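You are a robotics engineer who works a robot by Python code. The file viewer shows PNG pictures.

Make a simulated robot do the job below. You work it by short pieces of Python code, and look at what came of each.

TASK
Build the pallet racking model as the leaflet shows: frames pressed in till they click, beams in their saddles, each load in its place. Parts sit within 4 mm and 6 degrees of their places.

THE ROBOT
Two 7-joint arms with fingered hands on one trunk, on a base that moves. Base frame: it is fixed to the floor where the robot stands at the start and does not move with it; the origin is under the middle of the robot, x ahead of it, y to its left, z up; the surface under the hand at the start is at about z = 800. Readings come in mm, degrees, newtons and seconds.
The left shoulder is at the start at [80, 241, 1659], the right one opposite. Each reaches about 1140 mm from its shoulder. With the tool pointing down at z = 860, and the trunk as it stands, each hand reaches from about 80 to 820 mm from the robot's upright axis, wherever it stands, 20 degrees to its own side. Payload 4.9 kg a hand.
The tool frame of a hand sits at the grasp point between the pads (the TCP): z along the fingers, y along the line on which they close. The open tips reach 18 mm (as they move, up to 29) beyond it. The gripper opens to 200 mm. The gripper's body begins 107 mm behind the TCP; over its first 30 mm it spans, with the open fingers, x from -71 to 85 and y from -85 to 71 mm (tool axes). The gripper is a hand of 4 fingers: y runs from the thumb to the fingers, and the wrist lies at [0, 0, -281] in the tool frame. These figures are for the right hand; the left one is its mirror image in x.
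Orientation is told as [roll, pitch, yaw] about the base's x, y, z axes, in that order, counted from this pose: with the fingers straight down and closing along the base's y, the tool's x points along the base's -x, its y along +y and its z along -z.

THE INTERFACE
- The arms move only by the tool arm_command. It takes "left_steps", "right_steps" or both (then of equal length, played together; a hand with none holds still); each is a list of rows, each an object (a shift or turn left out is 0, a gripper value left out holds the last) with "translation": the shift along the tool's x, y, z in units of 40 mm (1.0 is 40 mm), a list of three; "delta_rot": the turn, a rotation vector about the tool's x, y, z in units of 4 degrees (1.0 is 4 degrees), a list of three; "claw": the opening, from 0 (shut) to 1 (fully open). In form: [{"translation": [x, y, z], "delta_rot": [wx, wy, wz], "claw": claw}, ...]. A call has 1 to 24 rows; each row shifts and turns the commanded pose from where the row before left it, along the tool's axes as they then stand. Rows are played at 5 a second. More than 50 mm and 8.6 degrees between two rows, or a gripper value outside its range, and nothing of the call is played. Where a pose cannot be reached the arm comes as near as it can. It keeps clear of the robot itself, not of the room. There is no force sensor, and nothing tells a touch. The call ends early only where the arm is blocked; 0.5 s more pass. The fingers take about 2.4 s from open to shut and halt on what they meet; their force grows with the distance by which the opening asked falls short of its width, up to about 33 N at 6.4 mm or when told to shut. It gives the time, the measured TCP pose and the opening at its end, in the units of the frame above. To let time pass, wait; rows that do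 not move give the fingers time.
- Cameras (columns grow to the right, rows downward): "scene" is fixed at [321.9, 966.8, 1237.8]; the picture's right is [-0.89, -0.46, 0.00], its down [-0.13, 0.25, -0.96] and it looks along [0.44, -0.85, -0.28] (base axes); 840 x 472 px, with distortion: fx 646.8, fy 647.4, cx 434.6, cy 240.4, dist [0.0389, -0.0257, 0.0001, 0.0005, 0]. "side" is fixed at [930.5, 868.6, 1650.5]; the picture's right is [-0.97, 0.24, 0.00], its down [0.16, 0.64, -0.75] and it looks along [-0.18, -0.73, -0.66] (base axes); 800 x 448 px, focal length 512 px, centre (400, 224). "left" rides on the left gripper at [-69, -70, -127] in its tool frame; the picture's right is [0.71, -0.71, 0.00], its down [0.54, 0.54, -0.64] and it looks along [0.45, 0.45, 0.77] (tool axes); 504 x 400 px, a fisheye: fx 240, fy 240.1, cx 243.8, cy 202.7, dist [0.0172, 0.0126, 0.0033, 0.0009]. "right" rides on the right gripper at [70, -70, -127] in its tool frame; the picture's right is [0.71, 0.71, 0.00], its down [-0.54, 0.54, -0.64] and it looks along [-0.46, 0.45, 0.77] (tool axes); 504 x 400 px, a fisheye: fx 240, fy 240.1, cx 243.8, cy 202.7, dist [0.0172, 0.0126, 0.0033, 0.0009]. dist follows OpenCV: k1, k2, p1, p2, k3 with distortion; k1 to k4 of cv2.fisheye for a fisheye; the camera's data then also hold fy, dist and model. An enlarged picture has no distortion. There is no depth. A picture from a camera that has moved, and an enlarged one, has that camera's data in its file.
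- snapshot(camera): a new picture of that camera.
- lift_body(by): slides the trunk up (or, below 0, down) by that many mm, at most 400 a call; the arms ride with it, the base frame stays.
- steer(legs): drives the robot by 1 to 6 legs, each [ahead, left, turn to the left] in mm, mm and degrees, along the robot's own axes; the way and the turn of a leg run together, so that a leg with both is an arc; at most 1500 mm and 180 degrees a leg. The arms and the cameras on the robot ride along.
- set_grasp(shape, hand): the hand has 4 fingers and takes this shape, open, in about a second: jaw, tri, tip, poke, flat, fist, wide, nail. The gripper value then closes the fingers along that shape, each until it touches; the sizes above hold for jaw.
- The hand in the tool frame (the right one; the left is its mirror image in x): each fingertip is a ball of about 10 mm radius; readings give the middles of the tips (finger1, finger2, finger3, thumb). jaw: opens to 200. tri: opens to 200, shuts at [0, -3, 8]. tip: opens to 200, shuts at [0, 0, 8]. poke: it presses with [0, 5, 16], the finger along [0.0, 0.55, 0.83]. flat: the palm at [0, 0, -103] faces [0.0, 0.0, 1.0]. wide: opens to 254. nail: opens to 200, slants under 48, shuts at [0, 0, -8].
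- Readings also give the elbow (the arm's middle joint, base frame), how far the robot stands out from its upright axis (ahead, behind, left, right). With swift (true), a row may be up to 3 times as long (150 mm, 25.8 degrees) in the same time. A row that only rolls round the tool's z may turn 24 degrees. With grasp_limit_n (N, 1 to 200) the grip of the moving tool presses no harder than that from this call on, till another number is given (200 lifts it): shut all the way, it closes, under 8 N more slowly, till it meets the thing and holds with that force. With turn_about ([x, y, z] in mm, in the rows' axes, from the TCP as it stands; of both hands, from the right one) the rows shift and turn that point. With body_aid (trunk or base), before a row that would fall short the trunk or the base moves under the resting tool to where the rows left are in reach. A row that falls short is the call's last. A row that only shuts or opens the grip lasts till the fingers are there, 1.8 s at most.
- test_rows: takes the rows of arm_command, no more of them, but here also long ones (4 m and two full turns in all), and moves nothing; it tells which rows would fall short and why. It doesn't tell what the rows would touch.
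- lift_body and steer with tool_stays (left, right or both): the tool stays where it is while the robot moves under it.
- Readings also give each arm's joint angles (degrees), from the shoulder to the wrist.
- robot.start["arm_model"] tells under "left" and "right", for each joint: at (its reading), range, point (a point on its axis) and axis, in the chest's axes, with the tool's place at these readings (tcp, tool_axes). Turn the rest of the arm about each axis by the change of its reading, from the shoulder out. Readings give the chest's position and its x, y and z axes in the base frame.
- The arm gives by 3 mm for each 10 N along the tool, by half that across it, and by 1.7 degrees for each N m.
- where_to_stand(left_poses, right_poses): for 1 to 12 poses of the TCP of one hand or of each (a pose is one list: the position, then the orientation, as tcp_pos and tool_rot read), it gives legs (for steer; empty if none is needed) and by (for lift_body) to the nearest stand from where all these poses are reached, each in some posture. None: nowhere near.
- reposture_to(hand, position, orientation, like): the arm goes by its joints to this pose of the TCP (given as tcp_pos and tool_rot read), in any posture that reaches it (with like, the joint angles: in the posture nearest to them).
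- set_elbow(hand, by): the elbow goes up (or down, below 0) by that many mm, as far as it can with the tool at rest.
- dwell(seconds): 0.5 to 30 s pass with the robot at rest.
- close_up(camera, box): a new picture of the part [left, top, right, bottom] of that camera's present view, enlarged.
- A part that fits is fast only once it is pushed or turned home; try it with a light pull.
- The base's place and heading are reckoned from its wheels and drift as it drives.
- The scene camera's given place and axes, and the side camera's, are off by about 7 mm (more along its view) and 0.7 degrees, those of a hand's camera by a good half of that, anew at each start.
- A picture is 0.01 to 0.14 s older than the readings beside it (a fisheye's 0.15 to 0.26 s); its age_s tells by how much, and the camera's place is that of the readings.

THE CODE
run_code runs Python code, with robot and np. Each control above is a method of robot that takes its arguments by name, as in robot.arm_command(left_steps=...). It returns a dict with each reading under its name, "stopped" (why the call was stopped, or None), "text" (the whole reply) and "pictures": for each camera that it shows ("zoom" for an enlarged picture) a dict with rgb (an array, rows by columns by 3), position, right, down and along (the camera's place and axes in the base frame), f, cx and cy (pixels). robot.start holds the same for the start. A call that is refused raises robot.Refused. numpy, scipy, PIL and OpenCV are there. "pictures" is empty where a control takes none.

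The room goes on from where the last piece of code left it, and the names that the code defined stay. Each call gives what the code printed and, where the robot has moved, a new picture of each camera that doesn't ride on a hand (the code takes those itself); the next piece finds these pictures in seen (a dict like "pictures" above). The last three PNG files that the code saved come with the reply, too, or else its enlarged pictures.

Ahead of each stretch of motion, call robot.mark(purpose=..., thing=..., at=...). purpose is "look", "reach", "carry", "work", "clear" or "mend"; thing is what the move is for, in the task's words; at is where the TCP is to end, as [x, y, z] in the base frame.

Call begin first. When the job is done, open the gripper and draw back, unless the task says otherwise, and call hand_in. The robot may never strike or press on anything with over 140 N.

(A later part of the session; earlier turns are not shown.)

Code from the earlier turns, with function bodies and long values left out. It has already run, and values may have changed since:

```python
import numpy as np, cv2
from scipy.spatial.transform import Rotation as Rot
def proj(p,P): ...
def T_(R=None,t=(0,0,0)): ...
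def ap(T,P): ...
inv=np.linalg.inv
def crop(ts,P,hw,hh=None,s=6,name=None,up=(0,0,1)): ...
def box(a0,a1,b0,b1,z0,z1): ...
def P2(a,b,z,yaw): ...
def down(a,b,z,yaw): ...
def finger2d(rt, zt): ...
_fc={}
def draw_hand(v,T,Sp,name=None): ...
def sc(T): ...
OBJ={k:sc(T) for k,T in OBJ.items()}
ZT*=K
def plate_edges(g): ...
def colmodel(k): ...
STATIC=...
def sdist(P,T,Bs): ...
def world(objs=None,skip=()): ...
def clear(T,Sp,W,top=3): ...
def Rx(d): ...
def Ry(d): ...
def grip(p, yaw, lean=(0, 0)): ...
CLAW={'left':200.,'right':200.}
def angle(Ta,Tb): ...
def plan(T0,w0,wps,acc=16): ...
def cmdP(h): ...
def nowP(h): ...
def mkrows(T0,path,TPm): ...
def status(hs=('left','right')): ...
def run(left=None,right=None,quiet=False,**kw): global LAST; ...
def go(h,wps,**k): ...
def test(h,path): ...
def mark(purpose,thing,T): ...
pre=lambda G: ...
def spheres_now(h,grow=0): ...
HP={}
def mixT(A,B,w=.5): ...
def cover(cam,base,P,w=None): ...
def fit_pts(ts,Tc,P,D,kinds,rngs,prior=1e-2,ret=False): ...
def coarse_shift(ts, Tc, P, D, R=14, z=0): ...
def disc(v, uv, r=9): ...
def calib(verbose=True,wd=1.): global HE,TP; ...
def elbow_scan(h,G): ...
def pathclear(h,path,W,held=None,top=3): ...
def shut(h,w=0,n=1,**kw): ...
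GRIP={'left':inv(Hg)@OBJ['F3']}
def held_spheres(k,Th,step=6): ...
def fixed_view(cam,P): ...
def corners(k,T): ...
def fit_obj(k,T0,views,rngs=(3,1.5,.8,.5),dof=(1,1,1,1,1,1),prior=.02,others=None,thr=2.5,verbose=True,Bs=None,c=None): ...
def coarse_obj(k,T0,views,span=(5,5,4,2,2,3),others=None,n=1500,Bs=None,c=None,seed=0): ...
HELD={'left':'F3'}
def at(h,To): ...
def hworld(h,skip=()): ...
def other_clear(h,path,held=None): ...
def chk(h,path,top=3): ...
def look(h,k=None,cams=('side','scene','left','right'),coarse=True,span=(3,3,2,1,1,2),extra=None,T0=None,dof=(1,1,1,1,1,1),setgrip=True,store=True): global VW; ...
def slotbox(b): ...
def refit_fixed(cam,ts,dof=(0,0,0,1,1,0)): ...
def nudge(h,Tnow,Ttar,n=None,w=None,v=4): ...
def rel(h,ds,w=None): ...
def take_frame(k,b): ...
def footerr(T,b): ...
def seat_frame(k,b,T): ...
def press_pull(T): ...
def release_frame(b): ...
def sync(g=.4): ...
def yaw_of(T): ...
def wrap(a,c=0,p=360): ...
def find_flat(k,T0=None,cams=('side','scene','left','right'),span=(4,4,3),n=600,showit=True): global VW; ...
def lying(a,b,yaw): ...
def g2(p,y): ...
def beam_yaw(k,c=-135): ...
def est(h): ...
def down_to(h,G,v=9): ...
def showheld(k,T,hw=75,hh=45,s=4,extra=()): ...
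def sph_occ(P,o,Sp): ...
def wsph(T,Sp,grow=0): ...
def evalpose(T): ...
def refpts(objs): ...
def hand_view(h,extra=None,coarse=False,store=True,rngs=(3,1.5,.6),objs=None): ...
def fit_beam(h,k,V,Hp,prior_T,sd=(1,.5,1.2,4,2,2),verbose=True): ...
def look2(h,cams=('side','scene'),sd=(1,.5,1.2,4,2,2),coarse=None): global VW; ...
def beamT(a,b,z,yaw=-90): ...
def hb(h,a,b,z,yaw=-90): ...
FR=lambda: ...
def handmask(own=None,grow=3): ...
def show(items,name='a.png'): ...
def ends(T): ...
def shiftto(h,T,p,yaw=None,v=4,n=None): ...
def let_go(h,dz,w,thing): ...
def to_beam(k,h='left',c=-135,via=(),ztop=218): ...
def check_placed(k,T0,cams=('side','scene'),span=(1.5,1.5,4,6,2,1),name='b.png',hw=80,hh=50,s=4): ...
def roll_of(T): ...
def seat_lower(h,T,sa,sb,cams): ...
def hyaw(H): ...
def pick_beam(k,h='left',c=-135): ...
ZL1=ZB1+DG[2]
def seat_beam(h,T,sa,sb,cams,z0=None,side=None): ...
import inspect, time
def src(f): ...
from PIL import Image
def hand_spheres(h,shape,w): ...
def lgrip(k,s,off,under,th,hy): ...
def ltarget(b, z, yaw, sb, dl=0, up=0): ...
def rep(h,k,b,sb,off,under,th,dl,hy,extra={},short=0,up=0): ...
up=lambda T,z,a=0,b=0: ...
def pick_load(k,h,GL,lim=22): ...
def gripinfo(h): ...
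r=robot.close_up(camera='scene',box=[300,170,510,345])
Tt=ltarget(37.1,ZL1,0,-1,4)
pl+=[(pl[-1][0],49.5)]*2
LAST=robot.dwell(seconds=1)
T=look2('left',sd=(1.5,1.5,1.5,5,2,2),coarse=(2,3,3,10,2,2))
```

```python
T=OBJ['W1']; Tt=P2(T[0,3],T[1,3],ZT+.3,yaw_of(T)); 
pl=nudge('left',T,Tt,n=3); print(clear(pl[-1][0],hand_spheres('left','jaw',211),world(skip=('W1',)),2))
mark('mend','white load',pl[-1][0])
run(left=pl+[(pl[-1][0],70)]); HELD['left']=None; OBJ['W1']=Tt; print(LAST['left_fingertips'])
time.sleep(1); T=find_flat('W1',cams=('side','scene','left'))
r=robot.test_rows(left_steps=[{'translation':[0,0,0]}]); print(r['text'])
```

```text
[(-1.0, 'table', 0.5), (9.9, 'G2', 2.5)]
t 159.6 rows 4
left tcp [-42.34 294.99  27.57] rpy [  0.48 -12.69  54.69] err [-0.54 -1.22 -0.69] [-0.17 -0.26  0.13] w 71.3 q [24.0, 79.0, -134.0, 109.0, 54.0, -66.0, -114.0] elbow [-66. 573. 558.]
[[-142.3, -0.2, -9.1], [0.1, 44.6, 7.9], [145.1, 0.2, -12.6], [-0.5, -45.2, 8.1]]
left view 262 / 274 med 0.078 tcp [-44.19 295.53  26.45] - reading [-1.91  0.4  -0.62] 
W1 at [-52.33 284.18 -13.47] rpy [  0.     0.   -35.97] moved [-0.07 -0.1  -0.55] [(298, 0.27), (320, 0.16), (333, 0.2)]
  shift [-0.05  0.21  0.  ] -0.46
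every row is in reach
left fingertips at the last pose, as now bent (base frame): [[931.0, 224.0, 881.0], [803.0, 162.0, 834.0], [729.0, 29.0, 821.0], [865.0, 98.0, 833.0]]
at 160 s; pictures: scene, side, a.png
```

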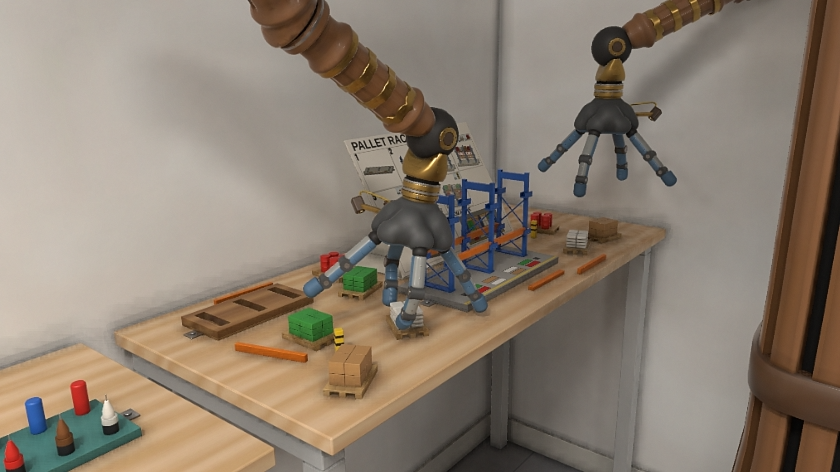

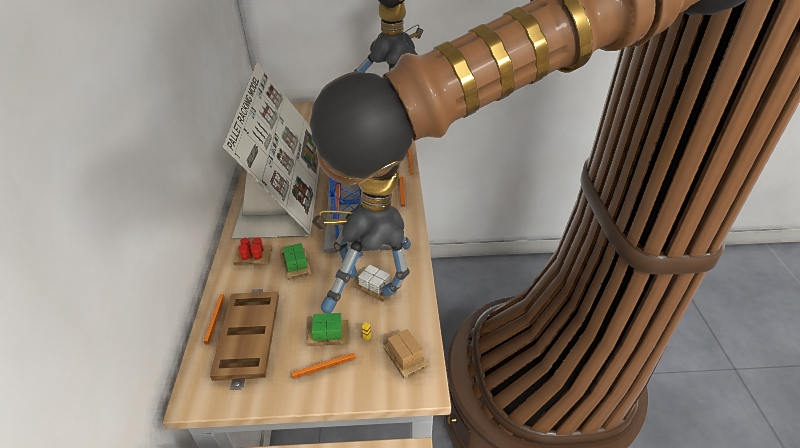

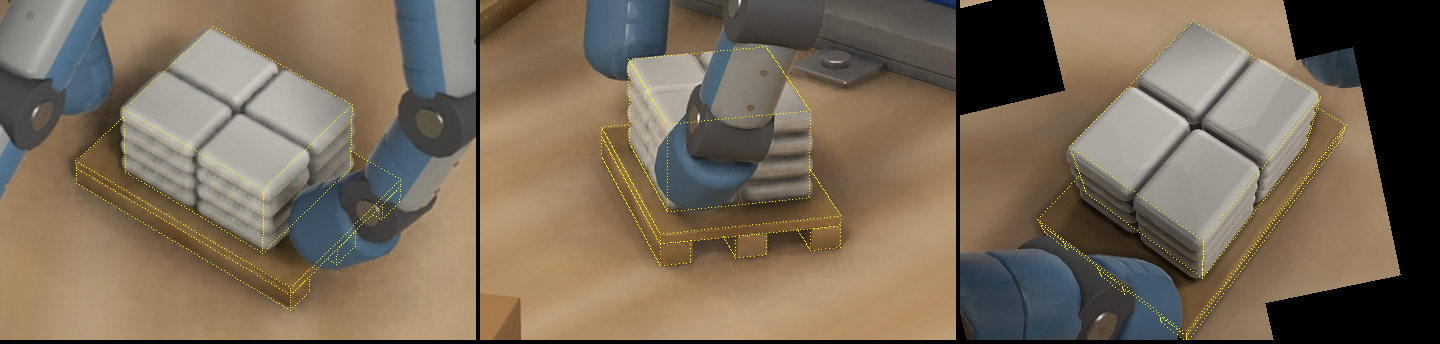

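```python
OBJ['W1'][2,3]=ZT
def pick_load(k,h,GL,w):
    G=OBJ[k]@GL; E0=est(h); C0_=cmdP(h)
    pl=down_to(h,G); pl+=[(pl[-1][0],w)]*2
    run(**{h:pl},grasp_limit_n=200,quiet=True); print('w',LAST[h+'_grip_width'],LAST[h+'_fingertips']); status([h])
    Hn=cmdP(h)@inv(C0_)@E0; GRIP[h]=inv(Hn)@OBJ[k]; HELD[h]=k
GW=lgrip('W1',-1,17,2.0,15,90); mark('reach','white load',OBJ['W1']@GW)
pick_load('W1','left',GW,49.5); time.sleep(1)
T=look2('left',sd=(1.5,1.5,1.5,2,2,2)); gripinfo('left'); showheld('W1',T,hw=70,hh=55,s=4)
print(robot.test_rows(left_steps=[{'translation':[0,0,0]}])['text'])
```

```text
w 57.3 [[-127.8, -0.4, 0.5], [0.4, 34.1, 6.2], [127.7, 0.3, 1.3], [0.2, -35.2, 5.9]]
left tcp [-41.09 296.45  29.77] rpy [  0.08 -14.89  53.99] err [ 1.15 -0.45 -0.74] [-0.22 -0.06  0.15] w 57.3 q [23.0, 79.0, -134.0, 110.0, 53.0, -68.0, -112.0] elbow [-65. 564. 562.]
left view 286 / 303 med 0.077 tcp [-44.07 296.29  28.62] - reading [-1.95 -0.28 -1.17] 
W1 at [-51.79 283.42 -12.61] rpy [  0.91   0.74 -36.32] vs prior [ 1.72 -0.5   1.7   0.89  0.56 -0.37] [('left', 411, 0.19), (None, 356, 0.29), (None, 458, 0.16)]
tips in load frame [[-36.0, 16.5, 34.5], [33.3, 17.1, 35.5]] hand rpy [ -0.57 -14.11  90.51]
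every row is in reach
left fingertips at the last pose, as now bent (base frame): [[922.0, 215.0, 876.0], [810.0, 155.0, 838.0], [743.0, 45.0, 809.0], [858.0, 105.0, 838.0]]
at 162 s; pictures: scene, side, a.png
```

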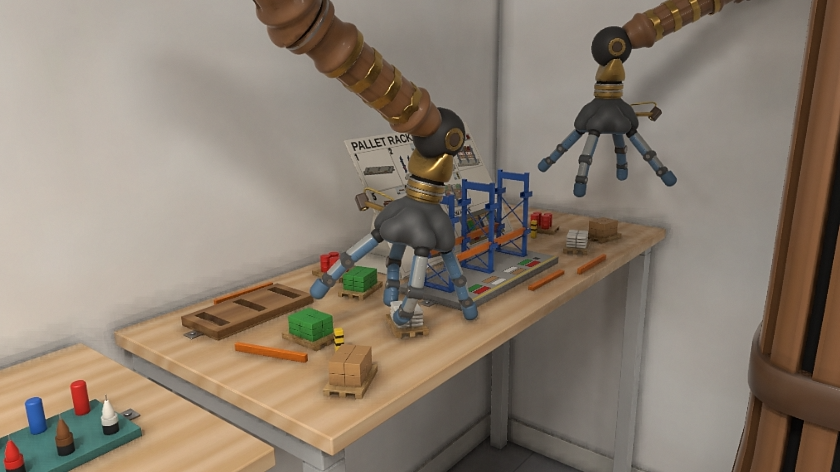

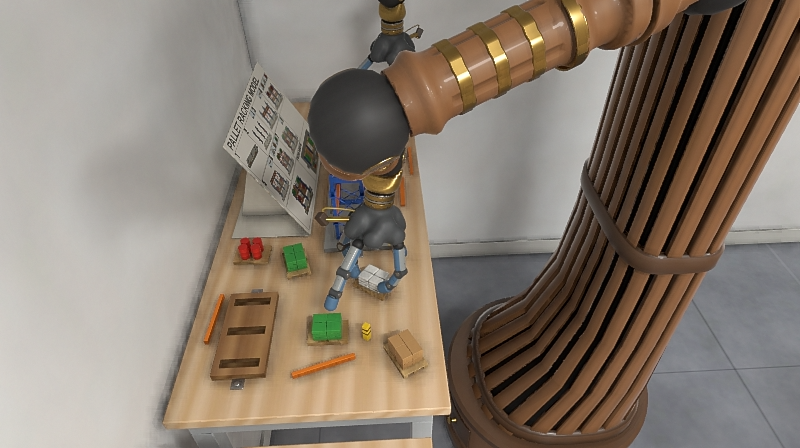

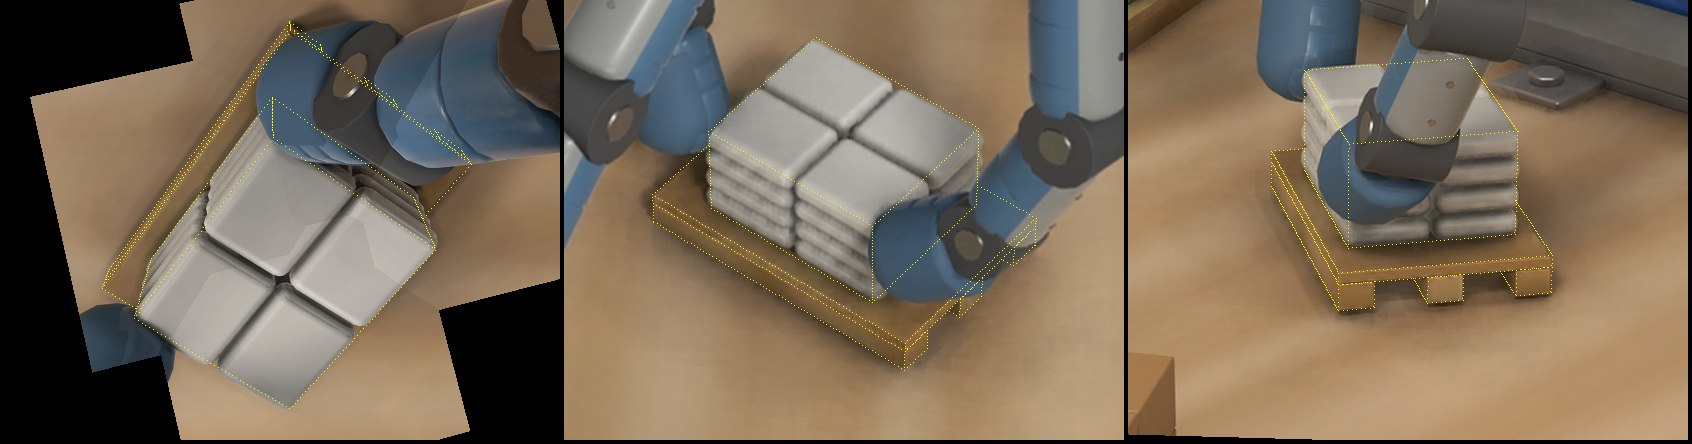

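```python
def claw(h,w,n=1,**kw):
    run(**{h:[(cmdP(h),w)]*n},quiet=True,**kw); f=np.array(LAST[h+'_fingertips']); print('t',LAST['time'],'cmd',w,'w',LAST[h+'_grip_width'],'gap',round(f[1,1]-f[3,1]-20,1),'z',round((f[1,2]+f[3,2])/2,1),'spare',round(abs(f[0,0]-f[2,0])/2,1),round((f[0,2]+f[2,2])/2,1))
mark('mend','white load',cmdP('left'))
claw('left',62); claw('left',54,2)
```

```text
t 162.8 cmd 62 w 62.5 gap 53.8 z 5.7 spare 127.6 0.9
t 163.9 cmd 54 w 58.8 gap 49.1 z 5.8 spare 121.1 4.2
at 164 s; pictures: scene, side
```

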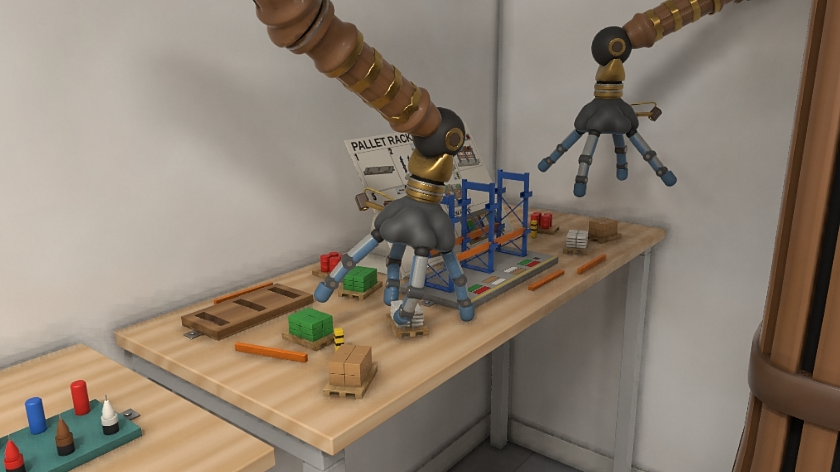

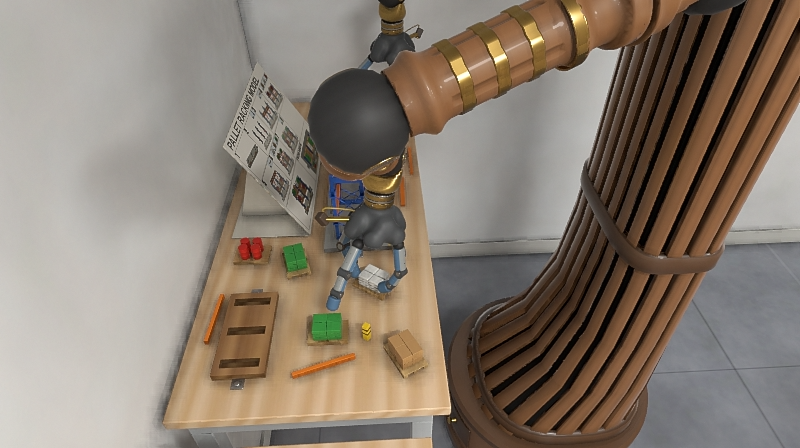

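```python
print(LAST['left_fingertips']); status(['left'])
T=look2('left',sd=(1.5,1.5,1.5,2,2,2)); gripinfo('left')
H=HP['left']; f=np.array(LAST['left_fingertips']); print('tips P',ap(H,f), 'above table',ap(H,f)[:,2]-ZT)
ts=fixed_view('scene',np.vstack([ap(H,f)+d for d in ([20,20,20],[-20,-20,-20])]+[ap(H,[[0,0,-120]])]))
v=crop(ts,ap(H,[0,0,-45]),165,95,5.5)
Sp=[]
for d in([1,0],[-1,0]):
    P=finger2d(121,4.2)
    for p in P: Sp.append([d[0]*p[0],d[1]*p[0],p[1]])
im=v['rgb'].copy()
for uv in proj(v,ap(H,np.array(Sp))): cv2.circle(im,tuple(int(x) for x in uv),5,(255,0,0),-1)
Image.fromarray(im).save('/tmp/z1.png')
```

```text
[[-120.7, 0.6, 4.3], [0.2, 33.8, 6.3], [121.5, -0.1, 4.1], [-0.8, -35.3, 5.3]]
left tcp [-41.25 296.22  29.97] rpy [  0.08 -14.79  53.99] err [ 0.99 -0.69 -0.54] [-0.22  0.04  0.15] w 58.8 q [23.0, 79.0, -134.0, 110.0, 53.0, -68.0, -112.0] elbow [-65. 564. 562.]
left view 295 / 320 med 0.076 tcp [-44.03 296.29  28.58] - reading [-1.77 -0.02 -1.39] 
W1 at [-51.22 283.49 -11.79] rpy [  1.76  -0.55 -36.07] vs prior [-0.29 -0.07  0.85  0.85 -1.27  0.3 ] [('left', 422, 0.25), (None, 344, 0.27), (None, 437, 0.17)]
tips in load frame [[-35.2, 17.0, 34.2], [33.9, 17.9, 34.5]] hand rpy [  0.74 -13.26  89.91]
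tips P [[  24.68  391.84   55.71]
 [ -70.55  317.32   22.54]
 [-112.33  202.18   -6.87]
 [ -14.21  277.3    23.57]] above table [69.48 36.31  6.9  37.34]
at 164 s; pictures: z1.png
```

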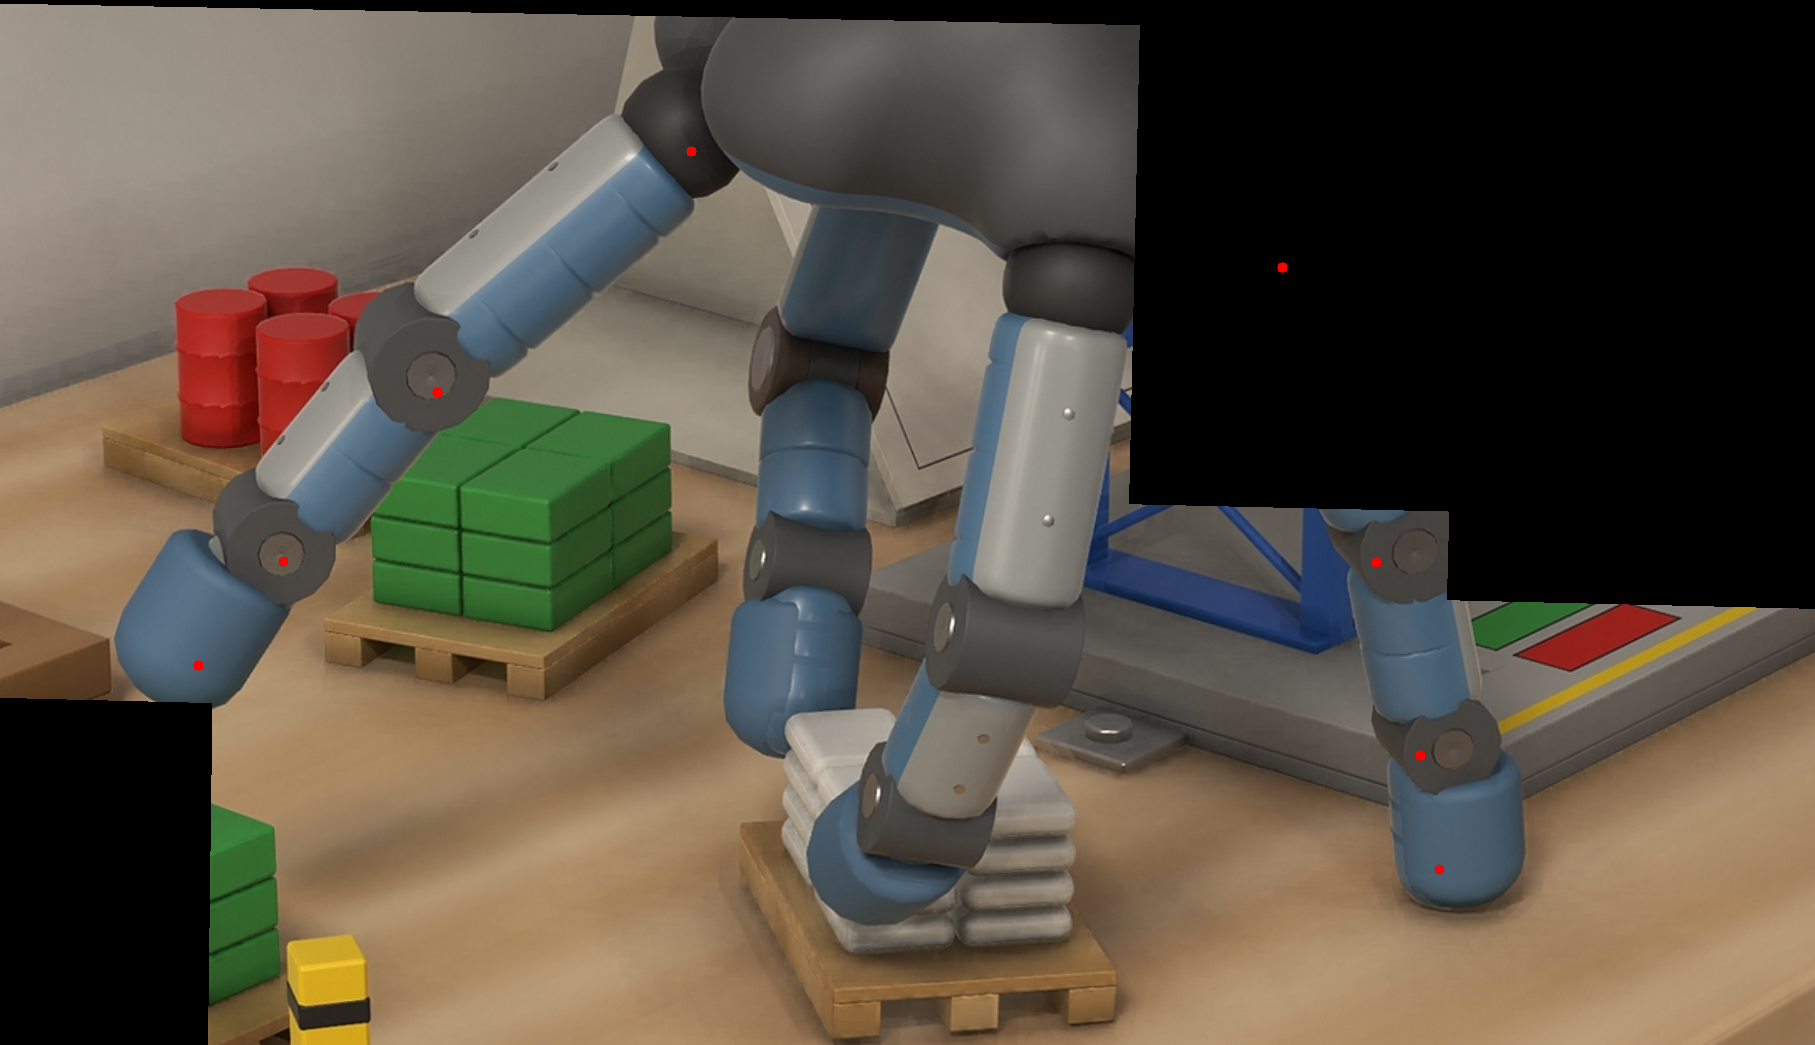

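```python
claw('left',72); claw('left',51.5,1)
LAST=robot.dwell(seconds=0.7); print(LAST['time'],LAST['left_grip_width'],LAST['left_fingertips'])
```

```text
t 165.4 cmd 72 w 72.4 gap 71.6 z 8.6 spare 145.1 -13.1
t 166.7 cmd 51.5 w 54.6 gap 48.7 z 6.7 spare 133.8 -2.7
167.4 54.6 [[-127.9, -0.2, 0.4], [0.7, 33.7, 6.8], [121.8, -0.1, 4.6], [-0.2, -35.0, 6.6]]
at 167 s; pictures: scene, side
```

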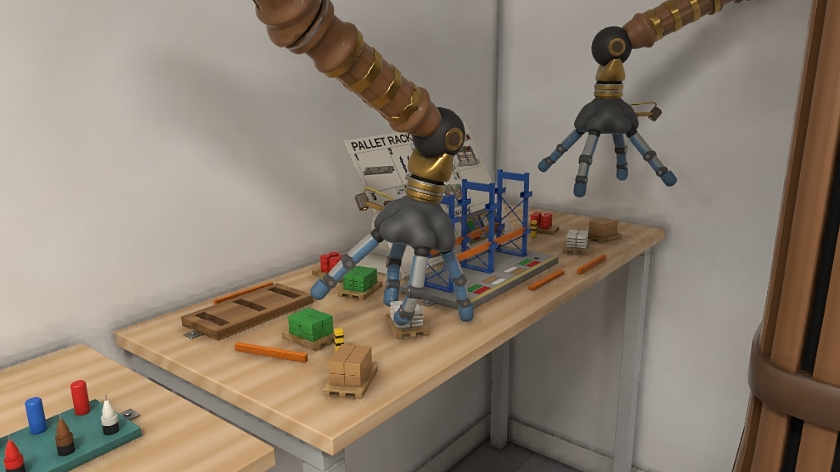

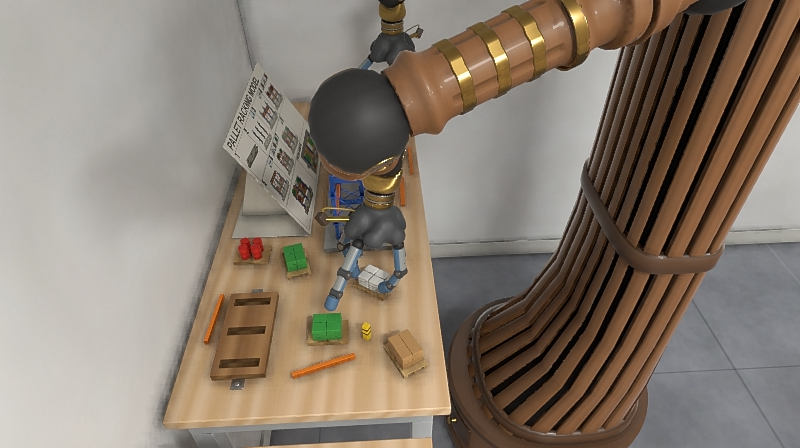

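```python
def rd(h='left'):
    f=np.array(LAST[h+'_fingertips']); print('t',LAST['time'],'w',LAST[h+'_grip_width'],'gap',round(f[1,1]-f[3,1]-20,1),'z',round((f[1,2]+f[3,2])/2,1),'spare',f[0,0],f[2,0])
LAST=robot.dwell(seconds=1.2); rd()
claw('left',70); claw('left',53.5); rd()
LAST=robot.dwell(seconds=1.0); rd()
```

```text
t 168.6 w 54.7 gap 49.6 z 7.0 spare -119.9 118.4
t 170.1 cmd 70 w 70.3 gap 68.4 z 8.2 spare 142.8 -10.7
t 171.6 cmd 53.5 w 56.5 gap 50.0 z 7.1 spare 131.9 -1.8
t 171.6 w 56.5 gap 50.0 z 7.1 spare -132.6 131.2
t 172.6 w 55.1 gap 50.0 z 7.1 spare -114.7 125.3
at 173 s; pictures: scene, side
```

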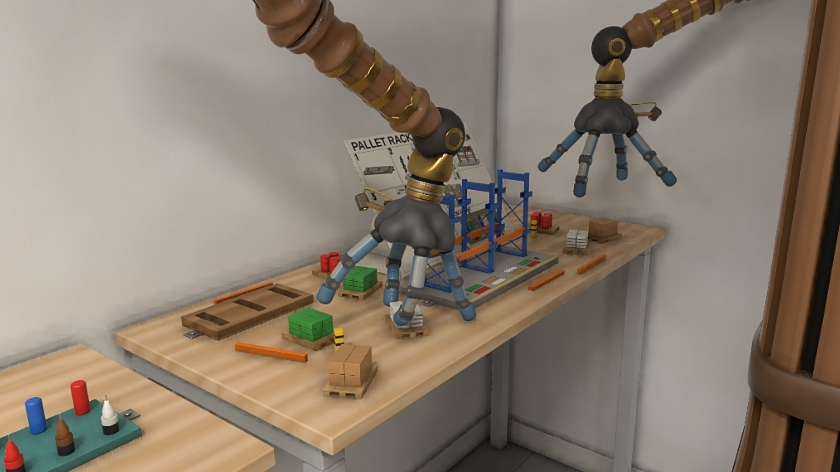

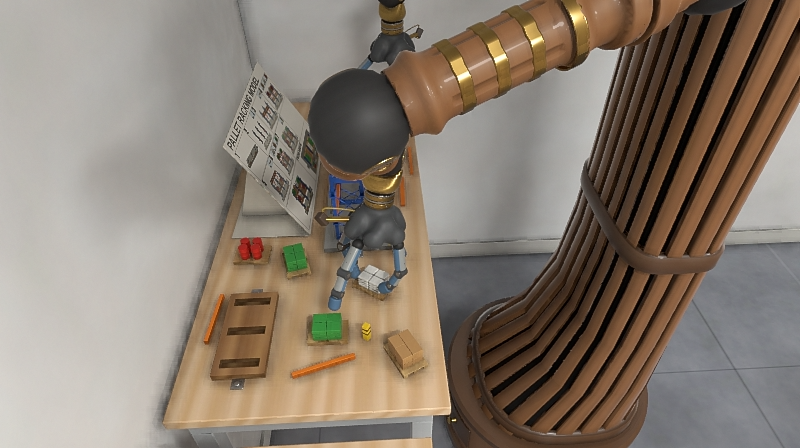

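```python
_fc.clear(); SPARE={'left':115.5,'right':115.5}
def spare_zt(r): return np.interp(r,[115.5,121,127.7,133.8,143,146],[5.9,4.2,.7,-3.5,-10.4,-12.7])
def hsph(h,shape,w,sp=115.5,rad=(11.5,11,11)):
    key=(h,shape,round(w),round(sp),rad)
    if key in _fc: return _fc[key]
    out=[]; sx=1 if h=='right' else -1
    for i,d in enumerate(([1,0],[0,1],[-1,0],[0,-1])):
        P=finger2d(sp,spare_zt(sp)) if (shape in('tip','nail') and i%2==0) else finger2d(round(w)/2+10,7.5)
        for j,n in enumerate((18,12,7)):
            for s in np.linspace(0,1,n):
                p=P[j]*(1-s)+P[j+1]*s; out.append([d[0]*p[0],d[1]*p[0],p[1],rad[j] if (j<2 or s<.7) else 9.5,i+(.5 if j==2 else 0)])
    for z,R,r_ in((-111,61,8),(-125,60,9),(-140,52,10),(-160,35,10),(-185,25,12),(-215,28,14),(-250,35,15),(-285,40,20),(-111,50,8),(-111,40,8),(-111,30,8),(-111,14,8)):
        for a in np.linspace(0,2*np.pi,max(8,int(R*.8)),endpoint=False): out.append([R*np.cos(a),R*np.sin(a),z,r_,4])
    for p in((70,-70,-130),(76,-76,-140),(58,-58,-135),(70,-70,-152)): out.append([sx*p[0],p[1],p[2],15,5])
    _fc[key]=np.array(out); return _fc[key]
def hand_spheres(h,shape,w):
    sp=SPARE[h] if (HELD.get(h)) else 144.5
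    return hsph(h,shape,w,sp)
# pinch from two tip centres
def pinchT(c1,c2,th,flip=False):
    y=(c2-c1)/np.linalg.norm(c2-c1); z=np.array([0,0,-1.]); z=z-y*(z@y); z/=np.linalg.norm(z)
    z=Rot.from_rotvec(y*np.radians(th)).apply(z)
    if flip: y=-y
    R=np.stack([np.cross(y,z),y,z],1); return T_(R,(c1+c2)/2-z*7),np.linalg.norm(c2-c1)-20
def onbox(B,p,r=8.5):
    q=np.clip(p,B[0],B[1]); n=p-q; n/=np.linalg.norm(n); return q+n*r,n
LB={'W':box(-26.5,26.5,-21.2,21.2,0,37.2),'N':box(-27.5,27.5,-21.6,21.6,0,43.3),'R':box(-24.5,24.5,-21.2,21.2,0,42)}
RACK={k:OBJ[k] for k in('F1','F2','F3','B1','B4','B5','B6')}
def flat_world(ob):
    Bs=[]
    for k,T in ob.items():
        for B in colmodel(k):
            c=ap(T,np.array([[x,y,z] for x in B[:,0] for y in B[:,1] for z in B[:,2]])); Bs.append([c.min(0),c.max(0)])
    Bs.append(STATIC['plate'][1][0]); return np.array(Bs)
def fclear(H,Sp,Bs):
    p=ap(H,Sp[:,:3]); m=(p[:,2]<215); p=p[m]; q=np.abs(p[:,None]-Bs.mean(1)[None])-(Bs[:,1]-Bs[:,0])[None]/2
    d=np.linalg.norm(np.maximum(q,0),axis=2)+np.minimum(q.max(2),0)-Sp[m,3][:,None]; i=np.unravel_index(d.argmin(),d.shape); return d.min(),Sp[m,4][i[0]],p[i[0]]
from scipy.optimize import differential_evolution
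def search(k,phi,da=0,edge=2.5,thr=(-16,16),b=37.1,ex={}):
    B=LB[k]; Bs=flat_world({**RACK,**ex}); Tl=P2(da,b+.5,ZL1+.5,0)
    def ev(x,v=False):
        c1,n1=onbox(B,np.array([B[0,0]-8.5,x[0],x[1]])); c2,n2=onbox(B,np.array([B[1,0]+8.5,x[2],x[3]])); G,w=pinchT(c1,c2,x[4]); u=G[:3,1]
        f=max(np.degrees(np.arccos(-n1@u)),np.degrees(np.arccos(n2@u)))
        a=fclear(Tl@G,hsph('left','tip',w,115.5),Bs); b_=fclear(Tl@G,hsph('left','tip',w+16,145),Bs); lo=ap(G,[[115.5,0,6],[-115.5,0,6]])[:,2].min()-8.5
        if v: print(k,'phi',round(f,1),'c1',c1,'c2',c2,'th',round(x[4],1),'clr',a,b_[:2],'table',round(lo,1))
        return -min(a[0],b_[0],lo+6)+2*max(0,f-phi)
    bb=[(-B[1,1]-edge,B[1,1]+edge),(21,B[1,2]+edge)]*2+[thr]
    r=differential_evolution(ev,bb,popsize=10,maxiter=25,seed=1,polish=False); ev(r.x,True); return r.x
t0=time.time()
for phi in(25,30,35): search('N',phi,ex={'R1':P2(0,95,ZL1,0)})
print(time.time()-t0)
```

```text
N phi 14.6 c1 [-35.82  22.75  44.57] c2 [35.71 22.92 45.06] th -15.7 clr (np.float64(6.636874776057958), np.float64(0.0), array([ -0.77, 152.76, 180.86])) (np.float64(9.03137351260844), np.float64(0.0)) table 6.1
N phi 29.7 c1 [-36.   -13.05  26.93] c2 [35.6  23.77 44.67] th 14.1 clr (np.float64(5.471049844847887), np.float64(3.5), array([-47.04,  16.08,  97.99])) (np.float64(6.8151321375178675), np.float64(3.5)) table 0.8
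N phi 31.7 c1 [-36.   -13.82  22.2 ] c2 [35.47 23.72 45.34] th -2.6 clr (np.float64(6.838595504244051), np.float64(0.0), array([-56.96, 132.75, 126.51])) (np.float64(7.640643035128701), np.float64(3.5)) table 21.3
8.281734943389893
at 173 s; pictures: none, as the robot has not moved
```

```python
Bs=flat_world(RACK)
ths=[-35,-30,-25,-20,-15,-10,0,10,20,30]
print('b  z ',ths)
for b in(54,58,62,66):
    for z in(99,102,105,108):
        row=[]
        for th in ths:
            G,w=pinchT(np.array([-35.5,b,z]),np.array([35.5,b,z]),th); a=fclear(G,hsph('left','tip',w,115.5),Bs); row.append('%5.1f(%d)'%(a[0],a[1]))
        print(b,z,' '.join(row))
```

```text
b  z  [-35, -30, -25, -20, -15, -10, 0, 10, 20, 30]
54 99  -2.8(4)  -0.6(4)   2.2(4)   0.8(0)  -3.4(0)  -6.4(0) -10.4(0) -11.2(0) -11.4(0) -10.0(0)
54 102  -0.6(4)   2.4(4)   4.9(4)   1.6(0)  -2.3(0)  -5.3(0)  -8.5(0)  -9.3(0) -10.8(0)  -8.9(0)
54 105   2.0(4)   4.5(4)   6.7(0)   2.4(0)  -1.1(0)  -4.0(0)  -7.2(0)  -7.4(0)  -8.2(0)  -6.7(0)
54 108   4.6(4)   7.0(4)   7.3(0)   3.2(0)  -0.1(0)  -2.6(0)  -5.4(0)  -6.2(0)  -6.8(0)  -4.7(0)
58 99  -0.5(4)   0.3(2)   0.3(2)   1.1(2)   0.4(0)  -3.1(0)  -7.5(0)  -8.5(0)  -9.3(0)  -8.7(0)
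58 102   2.2(4)   2.6(2)   2.6(2)   3.2(2)   1.5(0)  -1.7(0)  -5.7(0)  -6.6(0)  -7.9(0)  -6.5(0)
58 105   4.2(4)   5.1(2)   4.8(2)   5.2(2)   2.5(0)  -0.3(0)  -3.8(0)  -4.5(0)  -5.9(0)  -4.1(0)
58 108   6.6(4)   7.4(2)   7.0(2)   7.1(0)   3.6(0)   0.9(0)  -2.2(0)  -2.7(0)  -3.7(0)  -1.7(0)
62 99  -1.2(2)  -2.1(2)  -2.4(2)  -1.6(2)  -0.9(2)  -1.0(2)  -4.1(0)  -5.8(0)  -7.1(0)  -6.5(0)
62 102   1.3(2)   0.2(2)  -0.0(2)   0.3(2)   1.3(2)   1.3(2)  -2.6(0)  -3.8(0)  -4.8(0)  -4.0(0)
62 105   4.0(2)   2.6(2)   2.1(2)   2.3(2)   3.3(2)   3.2(0)  -0.8(0)  -1.6(0)  -3.0(0)  -1.7(0)
62 108   6.4(2)   5.0(2)   4.4(2)   4.4(2)   5.1(2)   4.5(0)   1.1(0)   0.5(0)  -0.9(0)   0.7(0)
66 99  -3.2(2)  -4.6(2)  -5.0(2)  -4.6(2)  -3.6(2)  -3.7(2)  -1.7(2)  -3.2(0)  -4.2(0)  -4.2(0)
66 102  -0.8(2)  -2.1(2)  -2.8(2)  -2.7(2)  -1.6(2)  -1.4(2)   0.2(2)  -1.0(0)  -2.1(0)  -1.6(0)
66 105   1.4(2)   0.2(2)  -0.6(2)  -0.5(2)   0.1(2)   0.6(2)   1.9(2)   1.1(0)  -0.0(0)   0.6(0)
66 108   3.8(2)   2.7(2)   1.7(2)   1.4(2)   2.0(2)   2.8(2)   3.6(2)   3.3(0)   2.0(0)   3.1(0)
at 173 s; pictures: none, as the robot has not moved
```

```python
HELD['left']=None; OBJ['W1']=P2(-51.3,283.5,ZT,-36.1)
GR=lgrip('R1',-1,15,2.2,-13,90); G=OBJ['R1']@GR; print(G[:3,3],clear(G,hand_spheres('left','tip',68),world(),5))
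C=cmdP('left'); cl=CLAW['left']; CLAW['left']=70
wps=[(up(C,38),None,20,15),(up(mixT(C,up(G,0,0,85),.5),62,0,12),None,40,60),(up(G,50,-10,88),None,40,25),(up(G,7,0,82),None,25,15),(up(G,7,0,0),None,22,0)]
pl=go('left',wps); chk('left',pl,6); test('left',pl); CLAW['left']=cl
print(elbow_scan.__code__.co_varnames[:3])
```

```text
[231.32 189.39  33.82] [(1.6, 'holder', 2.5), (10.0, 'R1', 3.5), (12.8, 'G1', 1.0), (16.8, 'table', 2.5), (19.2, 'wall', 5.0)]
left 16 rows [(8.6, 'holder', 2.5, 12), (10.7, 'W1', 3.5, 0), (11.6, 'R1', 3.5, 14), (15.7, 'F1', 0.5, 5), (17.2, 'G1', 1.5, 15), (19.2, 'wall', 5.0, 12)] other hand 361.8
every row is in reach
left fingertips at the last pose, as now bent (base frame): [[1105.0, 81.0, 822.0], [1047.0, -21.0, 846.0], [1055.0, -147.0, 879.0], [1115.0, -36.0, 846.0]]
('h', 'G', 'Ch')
at 173 s; pictures: scene, side
```

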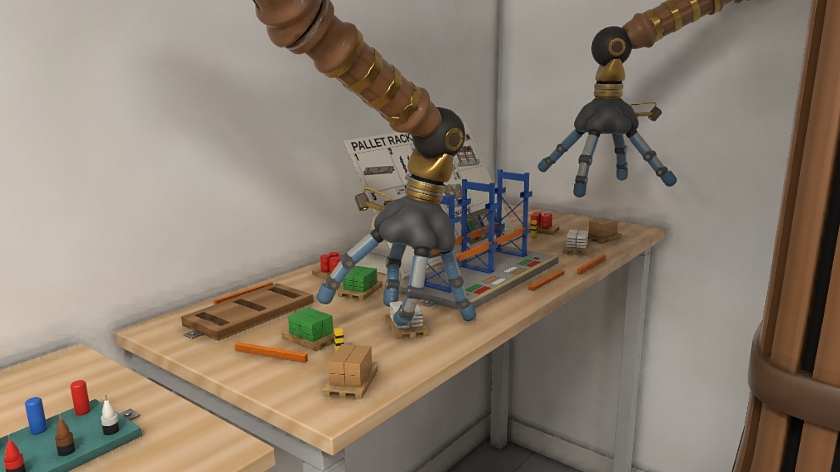

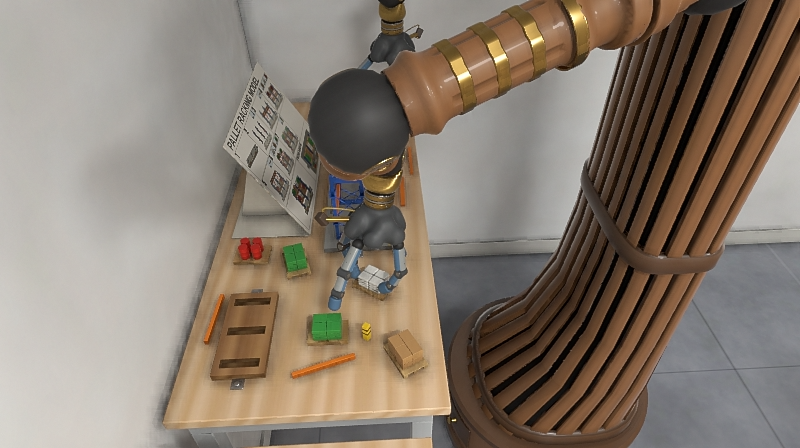

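```python
print(STATIC['wall'][1],STATIC['leaflet'])
def dense(h,path,n=4):
    out=[]; T0=cmdP(h); w0=CLAW[h]
    for T,w in path:
        out+=[(mixT(T0,T,(i+1)/n),w0+(w-w0)*(i+1)/n) for i in range(n)]; T0,w0=T,w
    return out
def chk2(h,path,top=4):
    hs=held_spheres(HELD[h],GRIP[h]) if HELD.get(h) else None; d=dense(h,path)
    print(h,len(path),'rows',[(round(x[0],1),)+tuple(x[1:-1])+(x[-1]/4,) for x in pathclear(h,d,hworld(h),hs,top)],'other hand',other_clear(h,path,hs))
T=find_flat('R1',cams=('side','scene'),span=(6,6,4))
CLAW['left']=70; chk2('left',pl,8); CLAW['left']=cl
```

```text
[array([[-1200.,  -700.,  -800.],
       [  400.,  -608.,  1500.]]), array([[ 345., -700., -800.],
       [ 400., 1500., 1500.]])] (array([[  0.86,   0.  ,   0.5 , 100.  ],
       [  0.  ,   1.  ,   0.  ,   0.  ],
       [ -0.5 ,   0.  ,   0.86, -10.  ],
       [  0.  ,   0.  ,   0.  ,   1.  ]]), [array([[  -2., -318.,    0.],
       [   5.,  107.,  300.]])])
R1 at [230.78 172.73 -13.77] rpy [ 0.    0.   -1.93] moved [-0.18  0.45 -0.03] [(279, 0.19), (15, 0.33)]
  shift [0.01 0.12 0.  ] -0.04
left 16 rows [(7.6, 'W1', 3.5, 0.0), (8.6, 'holder', 2.5, 12.75), (11.3, 'R1', 3.5, 15.0), (11.8, 'table', 0.5, 0.0), (14.7, 'F1', 0.5, 6.0), (17.2, 'G1', 1.5, 15.75), (19.2, 'wall', 5.0, 12.75), (24.2, 'plate', 0.5, 0.0)] other hand 361.8
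at 173 s; pictures: a.png
```

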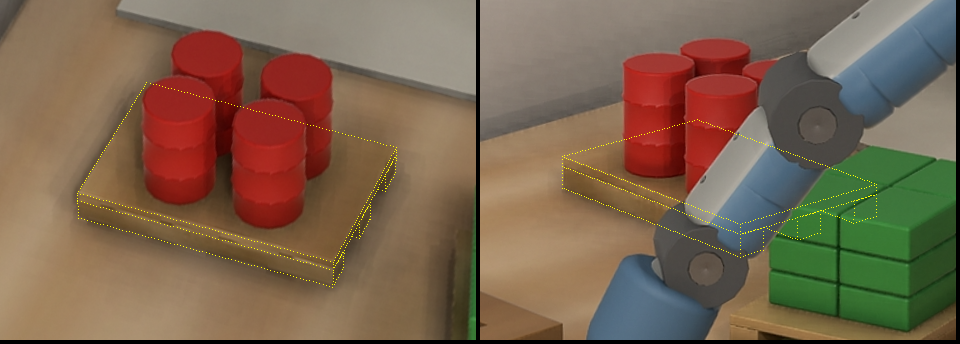

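```python
print(STATIC['table'][1])
ts=fixed_view('side',np.array([[a,b,ZT] for a in(250,400) for b in(120,560)]))
v=crop(ts,np.array([320,330,ZT]),130,200,2.2); im=v['rgb'].copy()
for a,col in((315,(255,0,0)),(330,(0,255,0)),(345,(0,0,255))):
    for uv in proj(v,np.array([[a,b,ZT] for b in range(100,580,12)],float)): cv2.circle(im,tuple(int(x) for x in uv),1,col,-1)
Image.fromarray(im).save('/tmp/z1.png')
```

```text
[array([[-184.  , -579.  ,  -45.  ],
       [ 322.  ,  579.  ,  -13.77]])]
at 173 s; pictures: z1.png
```

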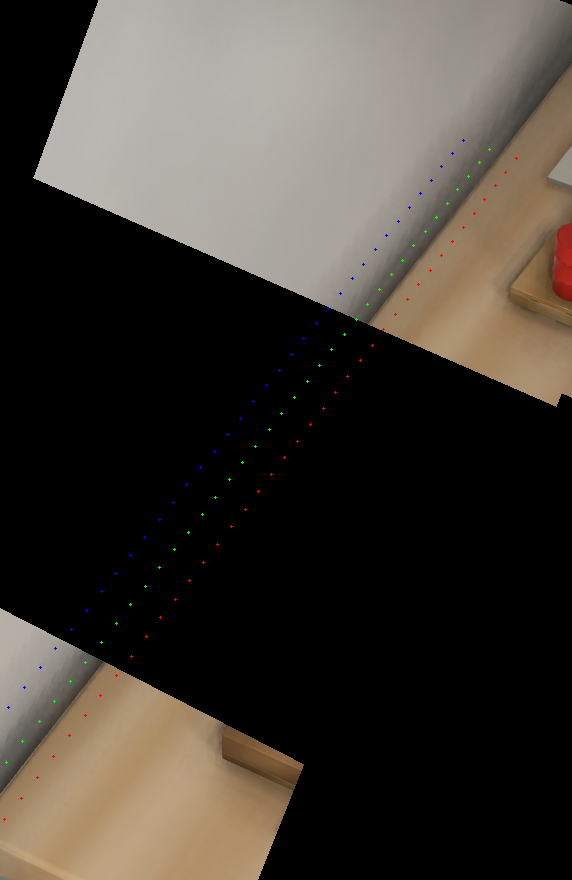

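```python
G=OBJ['R1']@GR
mark('clear','white load',up(C,38)); run(left=[(cmdP('left'),70)],quiet=True)
mark('reach','red load',G)
wps=[(up(C,38),None,20,15),(up(mixT(C,up(G,0,0,85),.5),62,0,16),None,40,60),(up(G,50,-10,88),None,40,25),(up(G,8,0,82),None,25,15),(up(G,8,0,0),None,22,0)]
pl=go('left',wps); chk2('left',pl); run(left=pl); time.sleep(1); sync(); rd()
T=find_flat('R1',cams=('side','scene','left'))
print(HP['left'][:3,3]-nowP('left')[:3,3], est('left')[:3,3]-cmdP('left')[:3,3])
```

```text
left 16 rows [(7.6, 'W1', 3.5, 0.0), (9.6, 'holder', 2.5, 12.75), (11.6, 'R1', 3.5, 15.0), (11.8, 'table', 0.5, 0.0)] other hand 363.3
t 178.0 rows 16
left tcp [231.44 189.64  42.06] rpy [-0.01 12.72 88.18] err [0.1  0.12 0.24] [ 0.04 -0.28 -0.11] w 71.7 q [14.0, 70.0, -108.0, 54.0, 94.0, -55.0, -142.0] elbow [-62. 484. 508.]
t 178.0 w 71.7 gap 69.1 z 8.2 spare -145.2 145.7
left view 405 / 673 med 0.069 tcp [229.72 188.74  40.01] - reading [-1.27 -0.48 -0.94] 
R1 at [231.03 172.26 -13.77] rpy [ 0.    0.   -1.89] moved [0.03 0.22 0.  ] [(164, 0.26), (199, 0.19), (213, 0.07)]
  shift [ 0.25 -0.47  0.  ] 0.04
[-1.72 -0.9  -2.05] [-0.81 -0.39 -0.9 ]
at 178 s; pictures: scene, side, a.png
```

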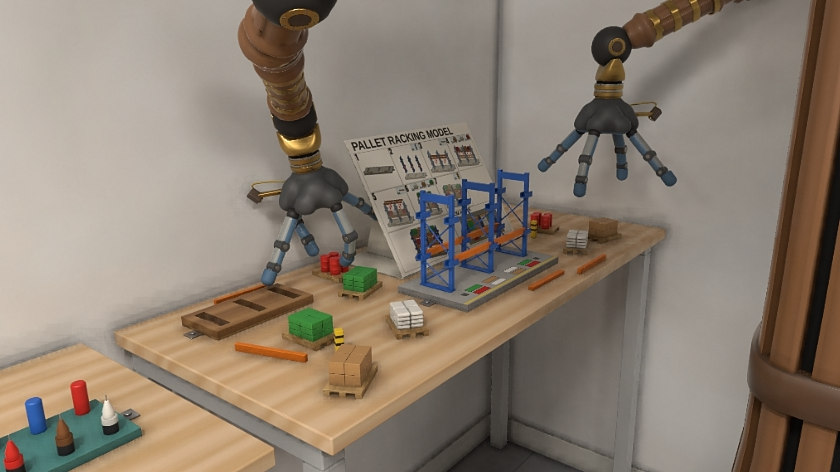

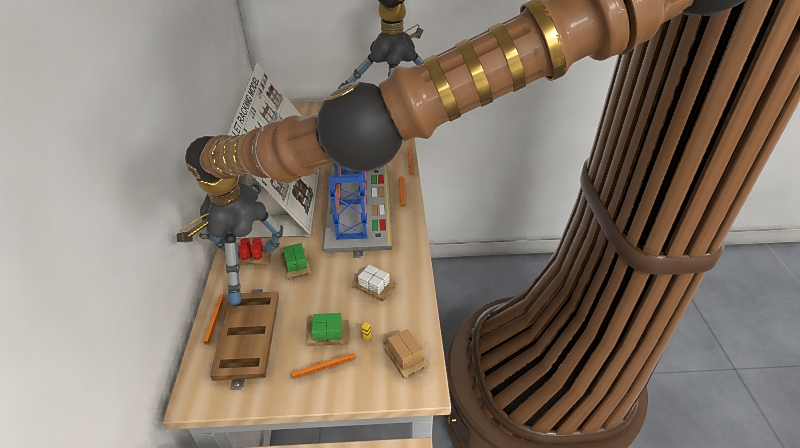

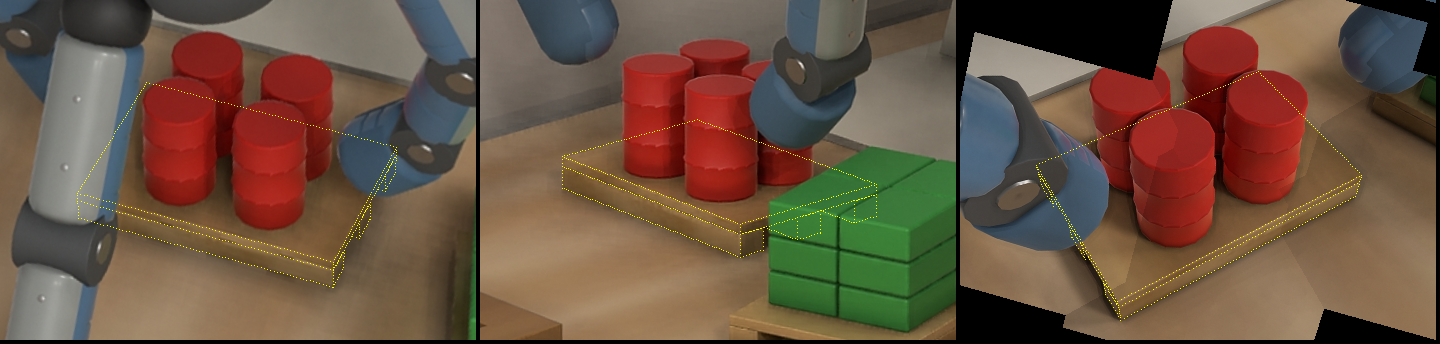

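```python
def pick_load(k,h,GL,lim=12,lift=(3,5,4)):
    G=OBJ[k]@GL; E0=est(h); C0_=cmdP(h)
    pl=down_to(h,G); pl+=[(pl[-1][0],0)]
    run(**{h:pl},grasp_limit_n=lim,quiet=True); rd(h)
    Hn=cmdP(h)@inv(C0_)@E0; GRIP[h]=inv(Hn)@OBJ[k]; HELD[h]=k
pick_load('R1','left',GR)
TtR1=P2(0,-95.05,ZL1,0); mark('carry','red load',at('left',TtR1))
run(left=rel('left',[(0,0,2),(0,0,4),(0,0,4)])); rd(); time.sleep(1)
T=look2('left',sd=(1.5,1.5,1.5,5,2,2),coarse=(2,3,3,10,2,2)); gripinfo('left'); showheld('R1',T,hw=70,hh=55,s=4)
```

```text
t 179.8 w 45.9 gap 42.6 z 7.0 spare -138.0 139.9
t 181.0 rows 3
left tcp [232.14 188.66  43.36] rpy [ 0.19 13.02 88.08] err [-0.26 -0.78 -1.36] [-0.17 -0.1  -0.  ] w 45.6 q [14.0, 69.0, -108.0, 54.0, 94.0, -56.0, -143.0] elbow [-62. 486. 507.]
t 181.0 w 45.6 gap 41.6 z 7.1 spare -125.4 116.6
left view 419 / 689 med 0.098 tcp [229.81 187.84  42.5 ] - reading [-2.12 -0.95 -1.  ] 
R1 at [230.02 171.69  -3.6 ] rpy [ 1.22  0.11 -1.7 ] vs prior [-0.05  0.24  0.06 -0.61  0.23 -0.21] [('left', 280, 0.08), (None, 228, 0.11), (None, 299, 0.1)]
tips in load frame [[-32.5, 15.5, 39.3], [29.1, 15.2, 38.5]] hand rpy [-0.03 14.1  89.78]
at 181 s; pictures: scene, side, a.png
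```

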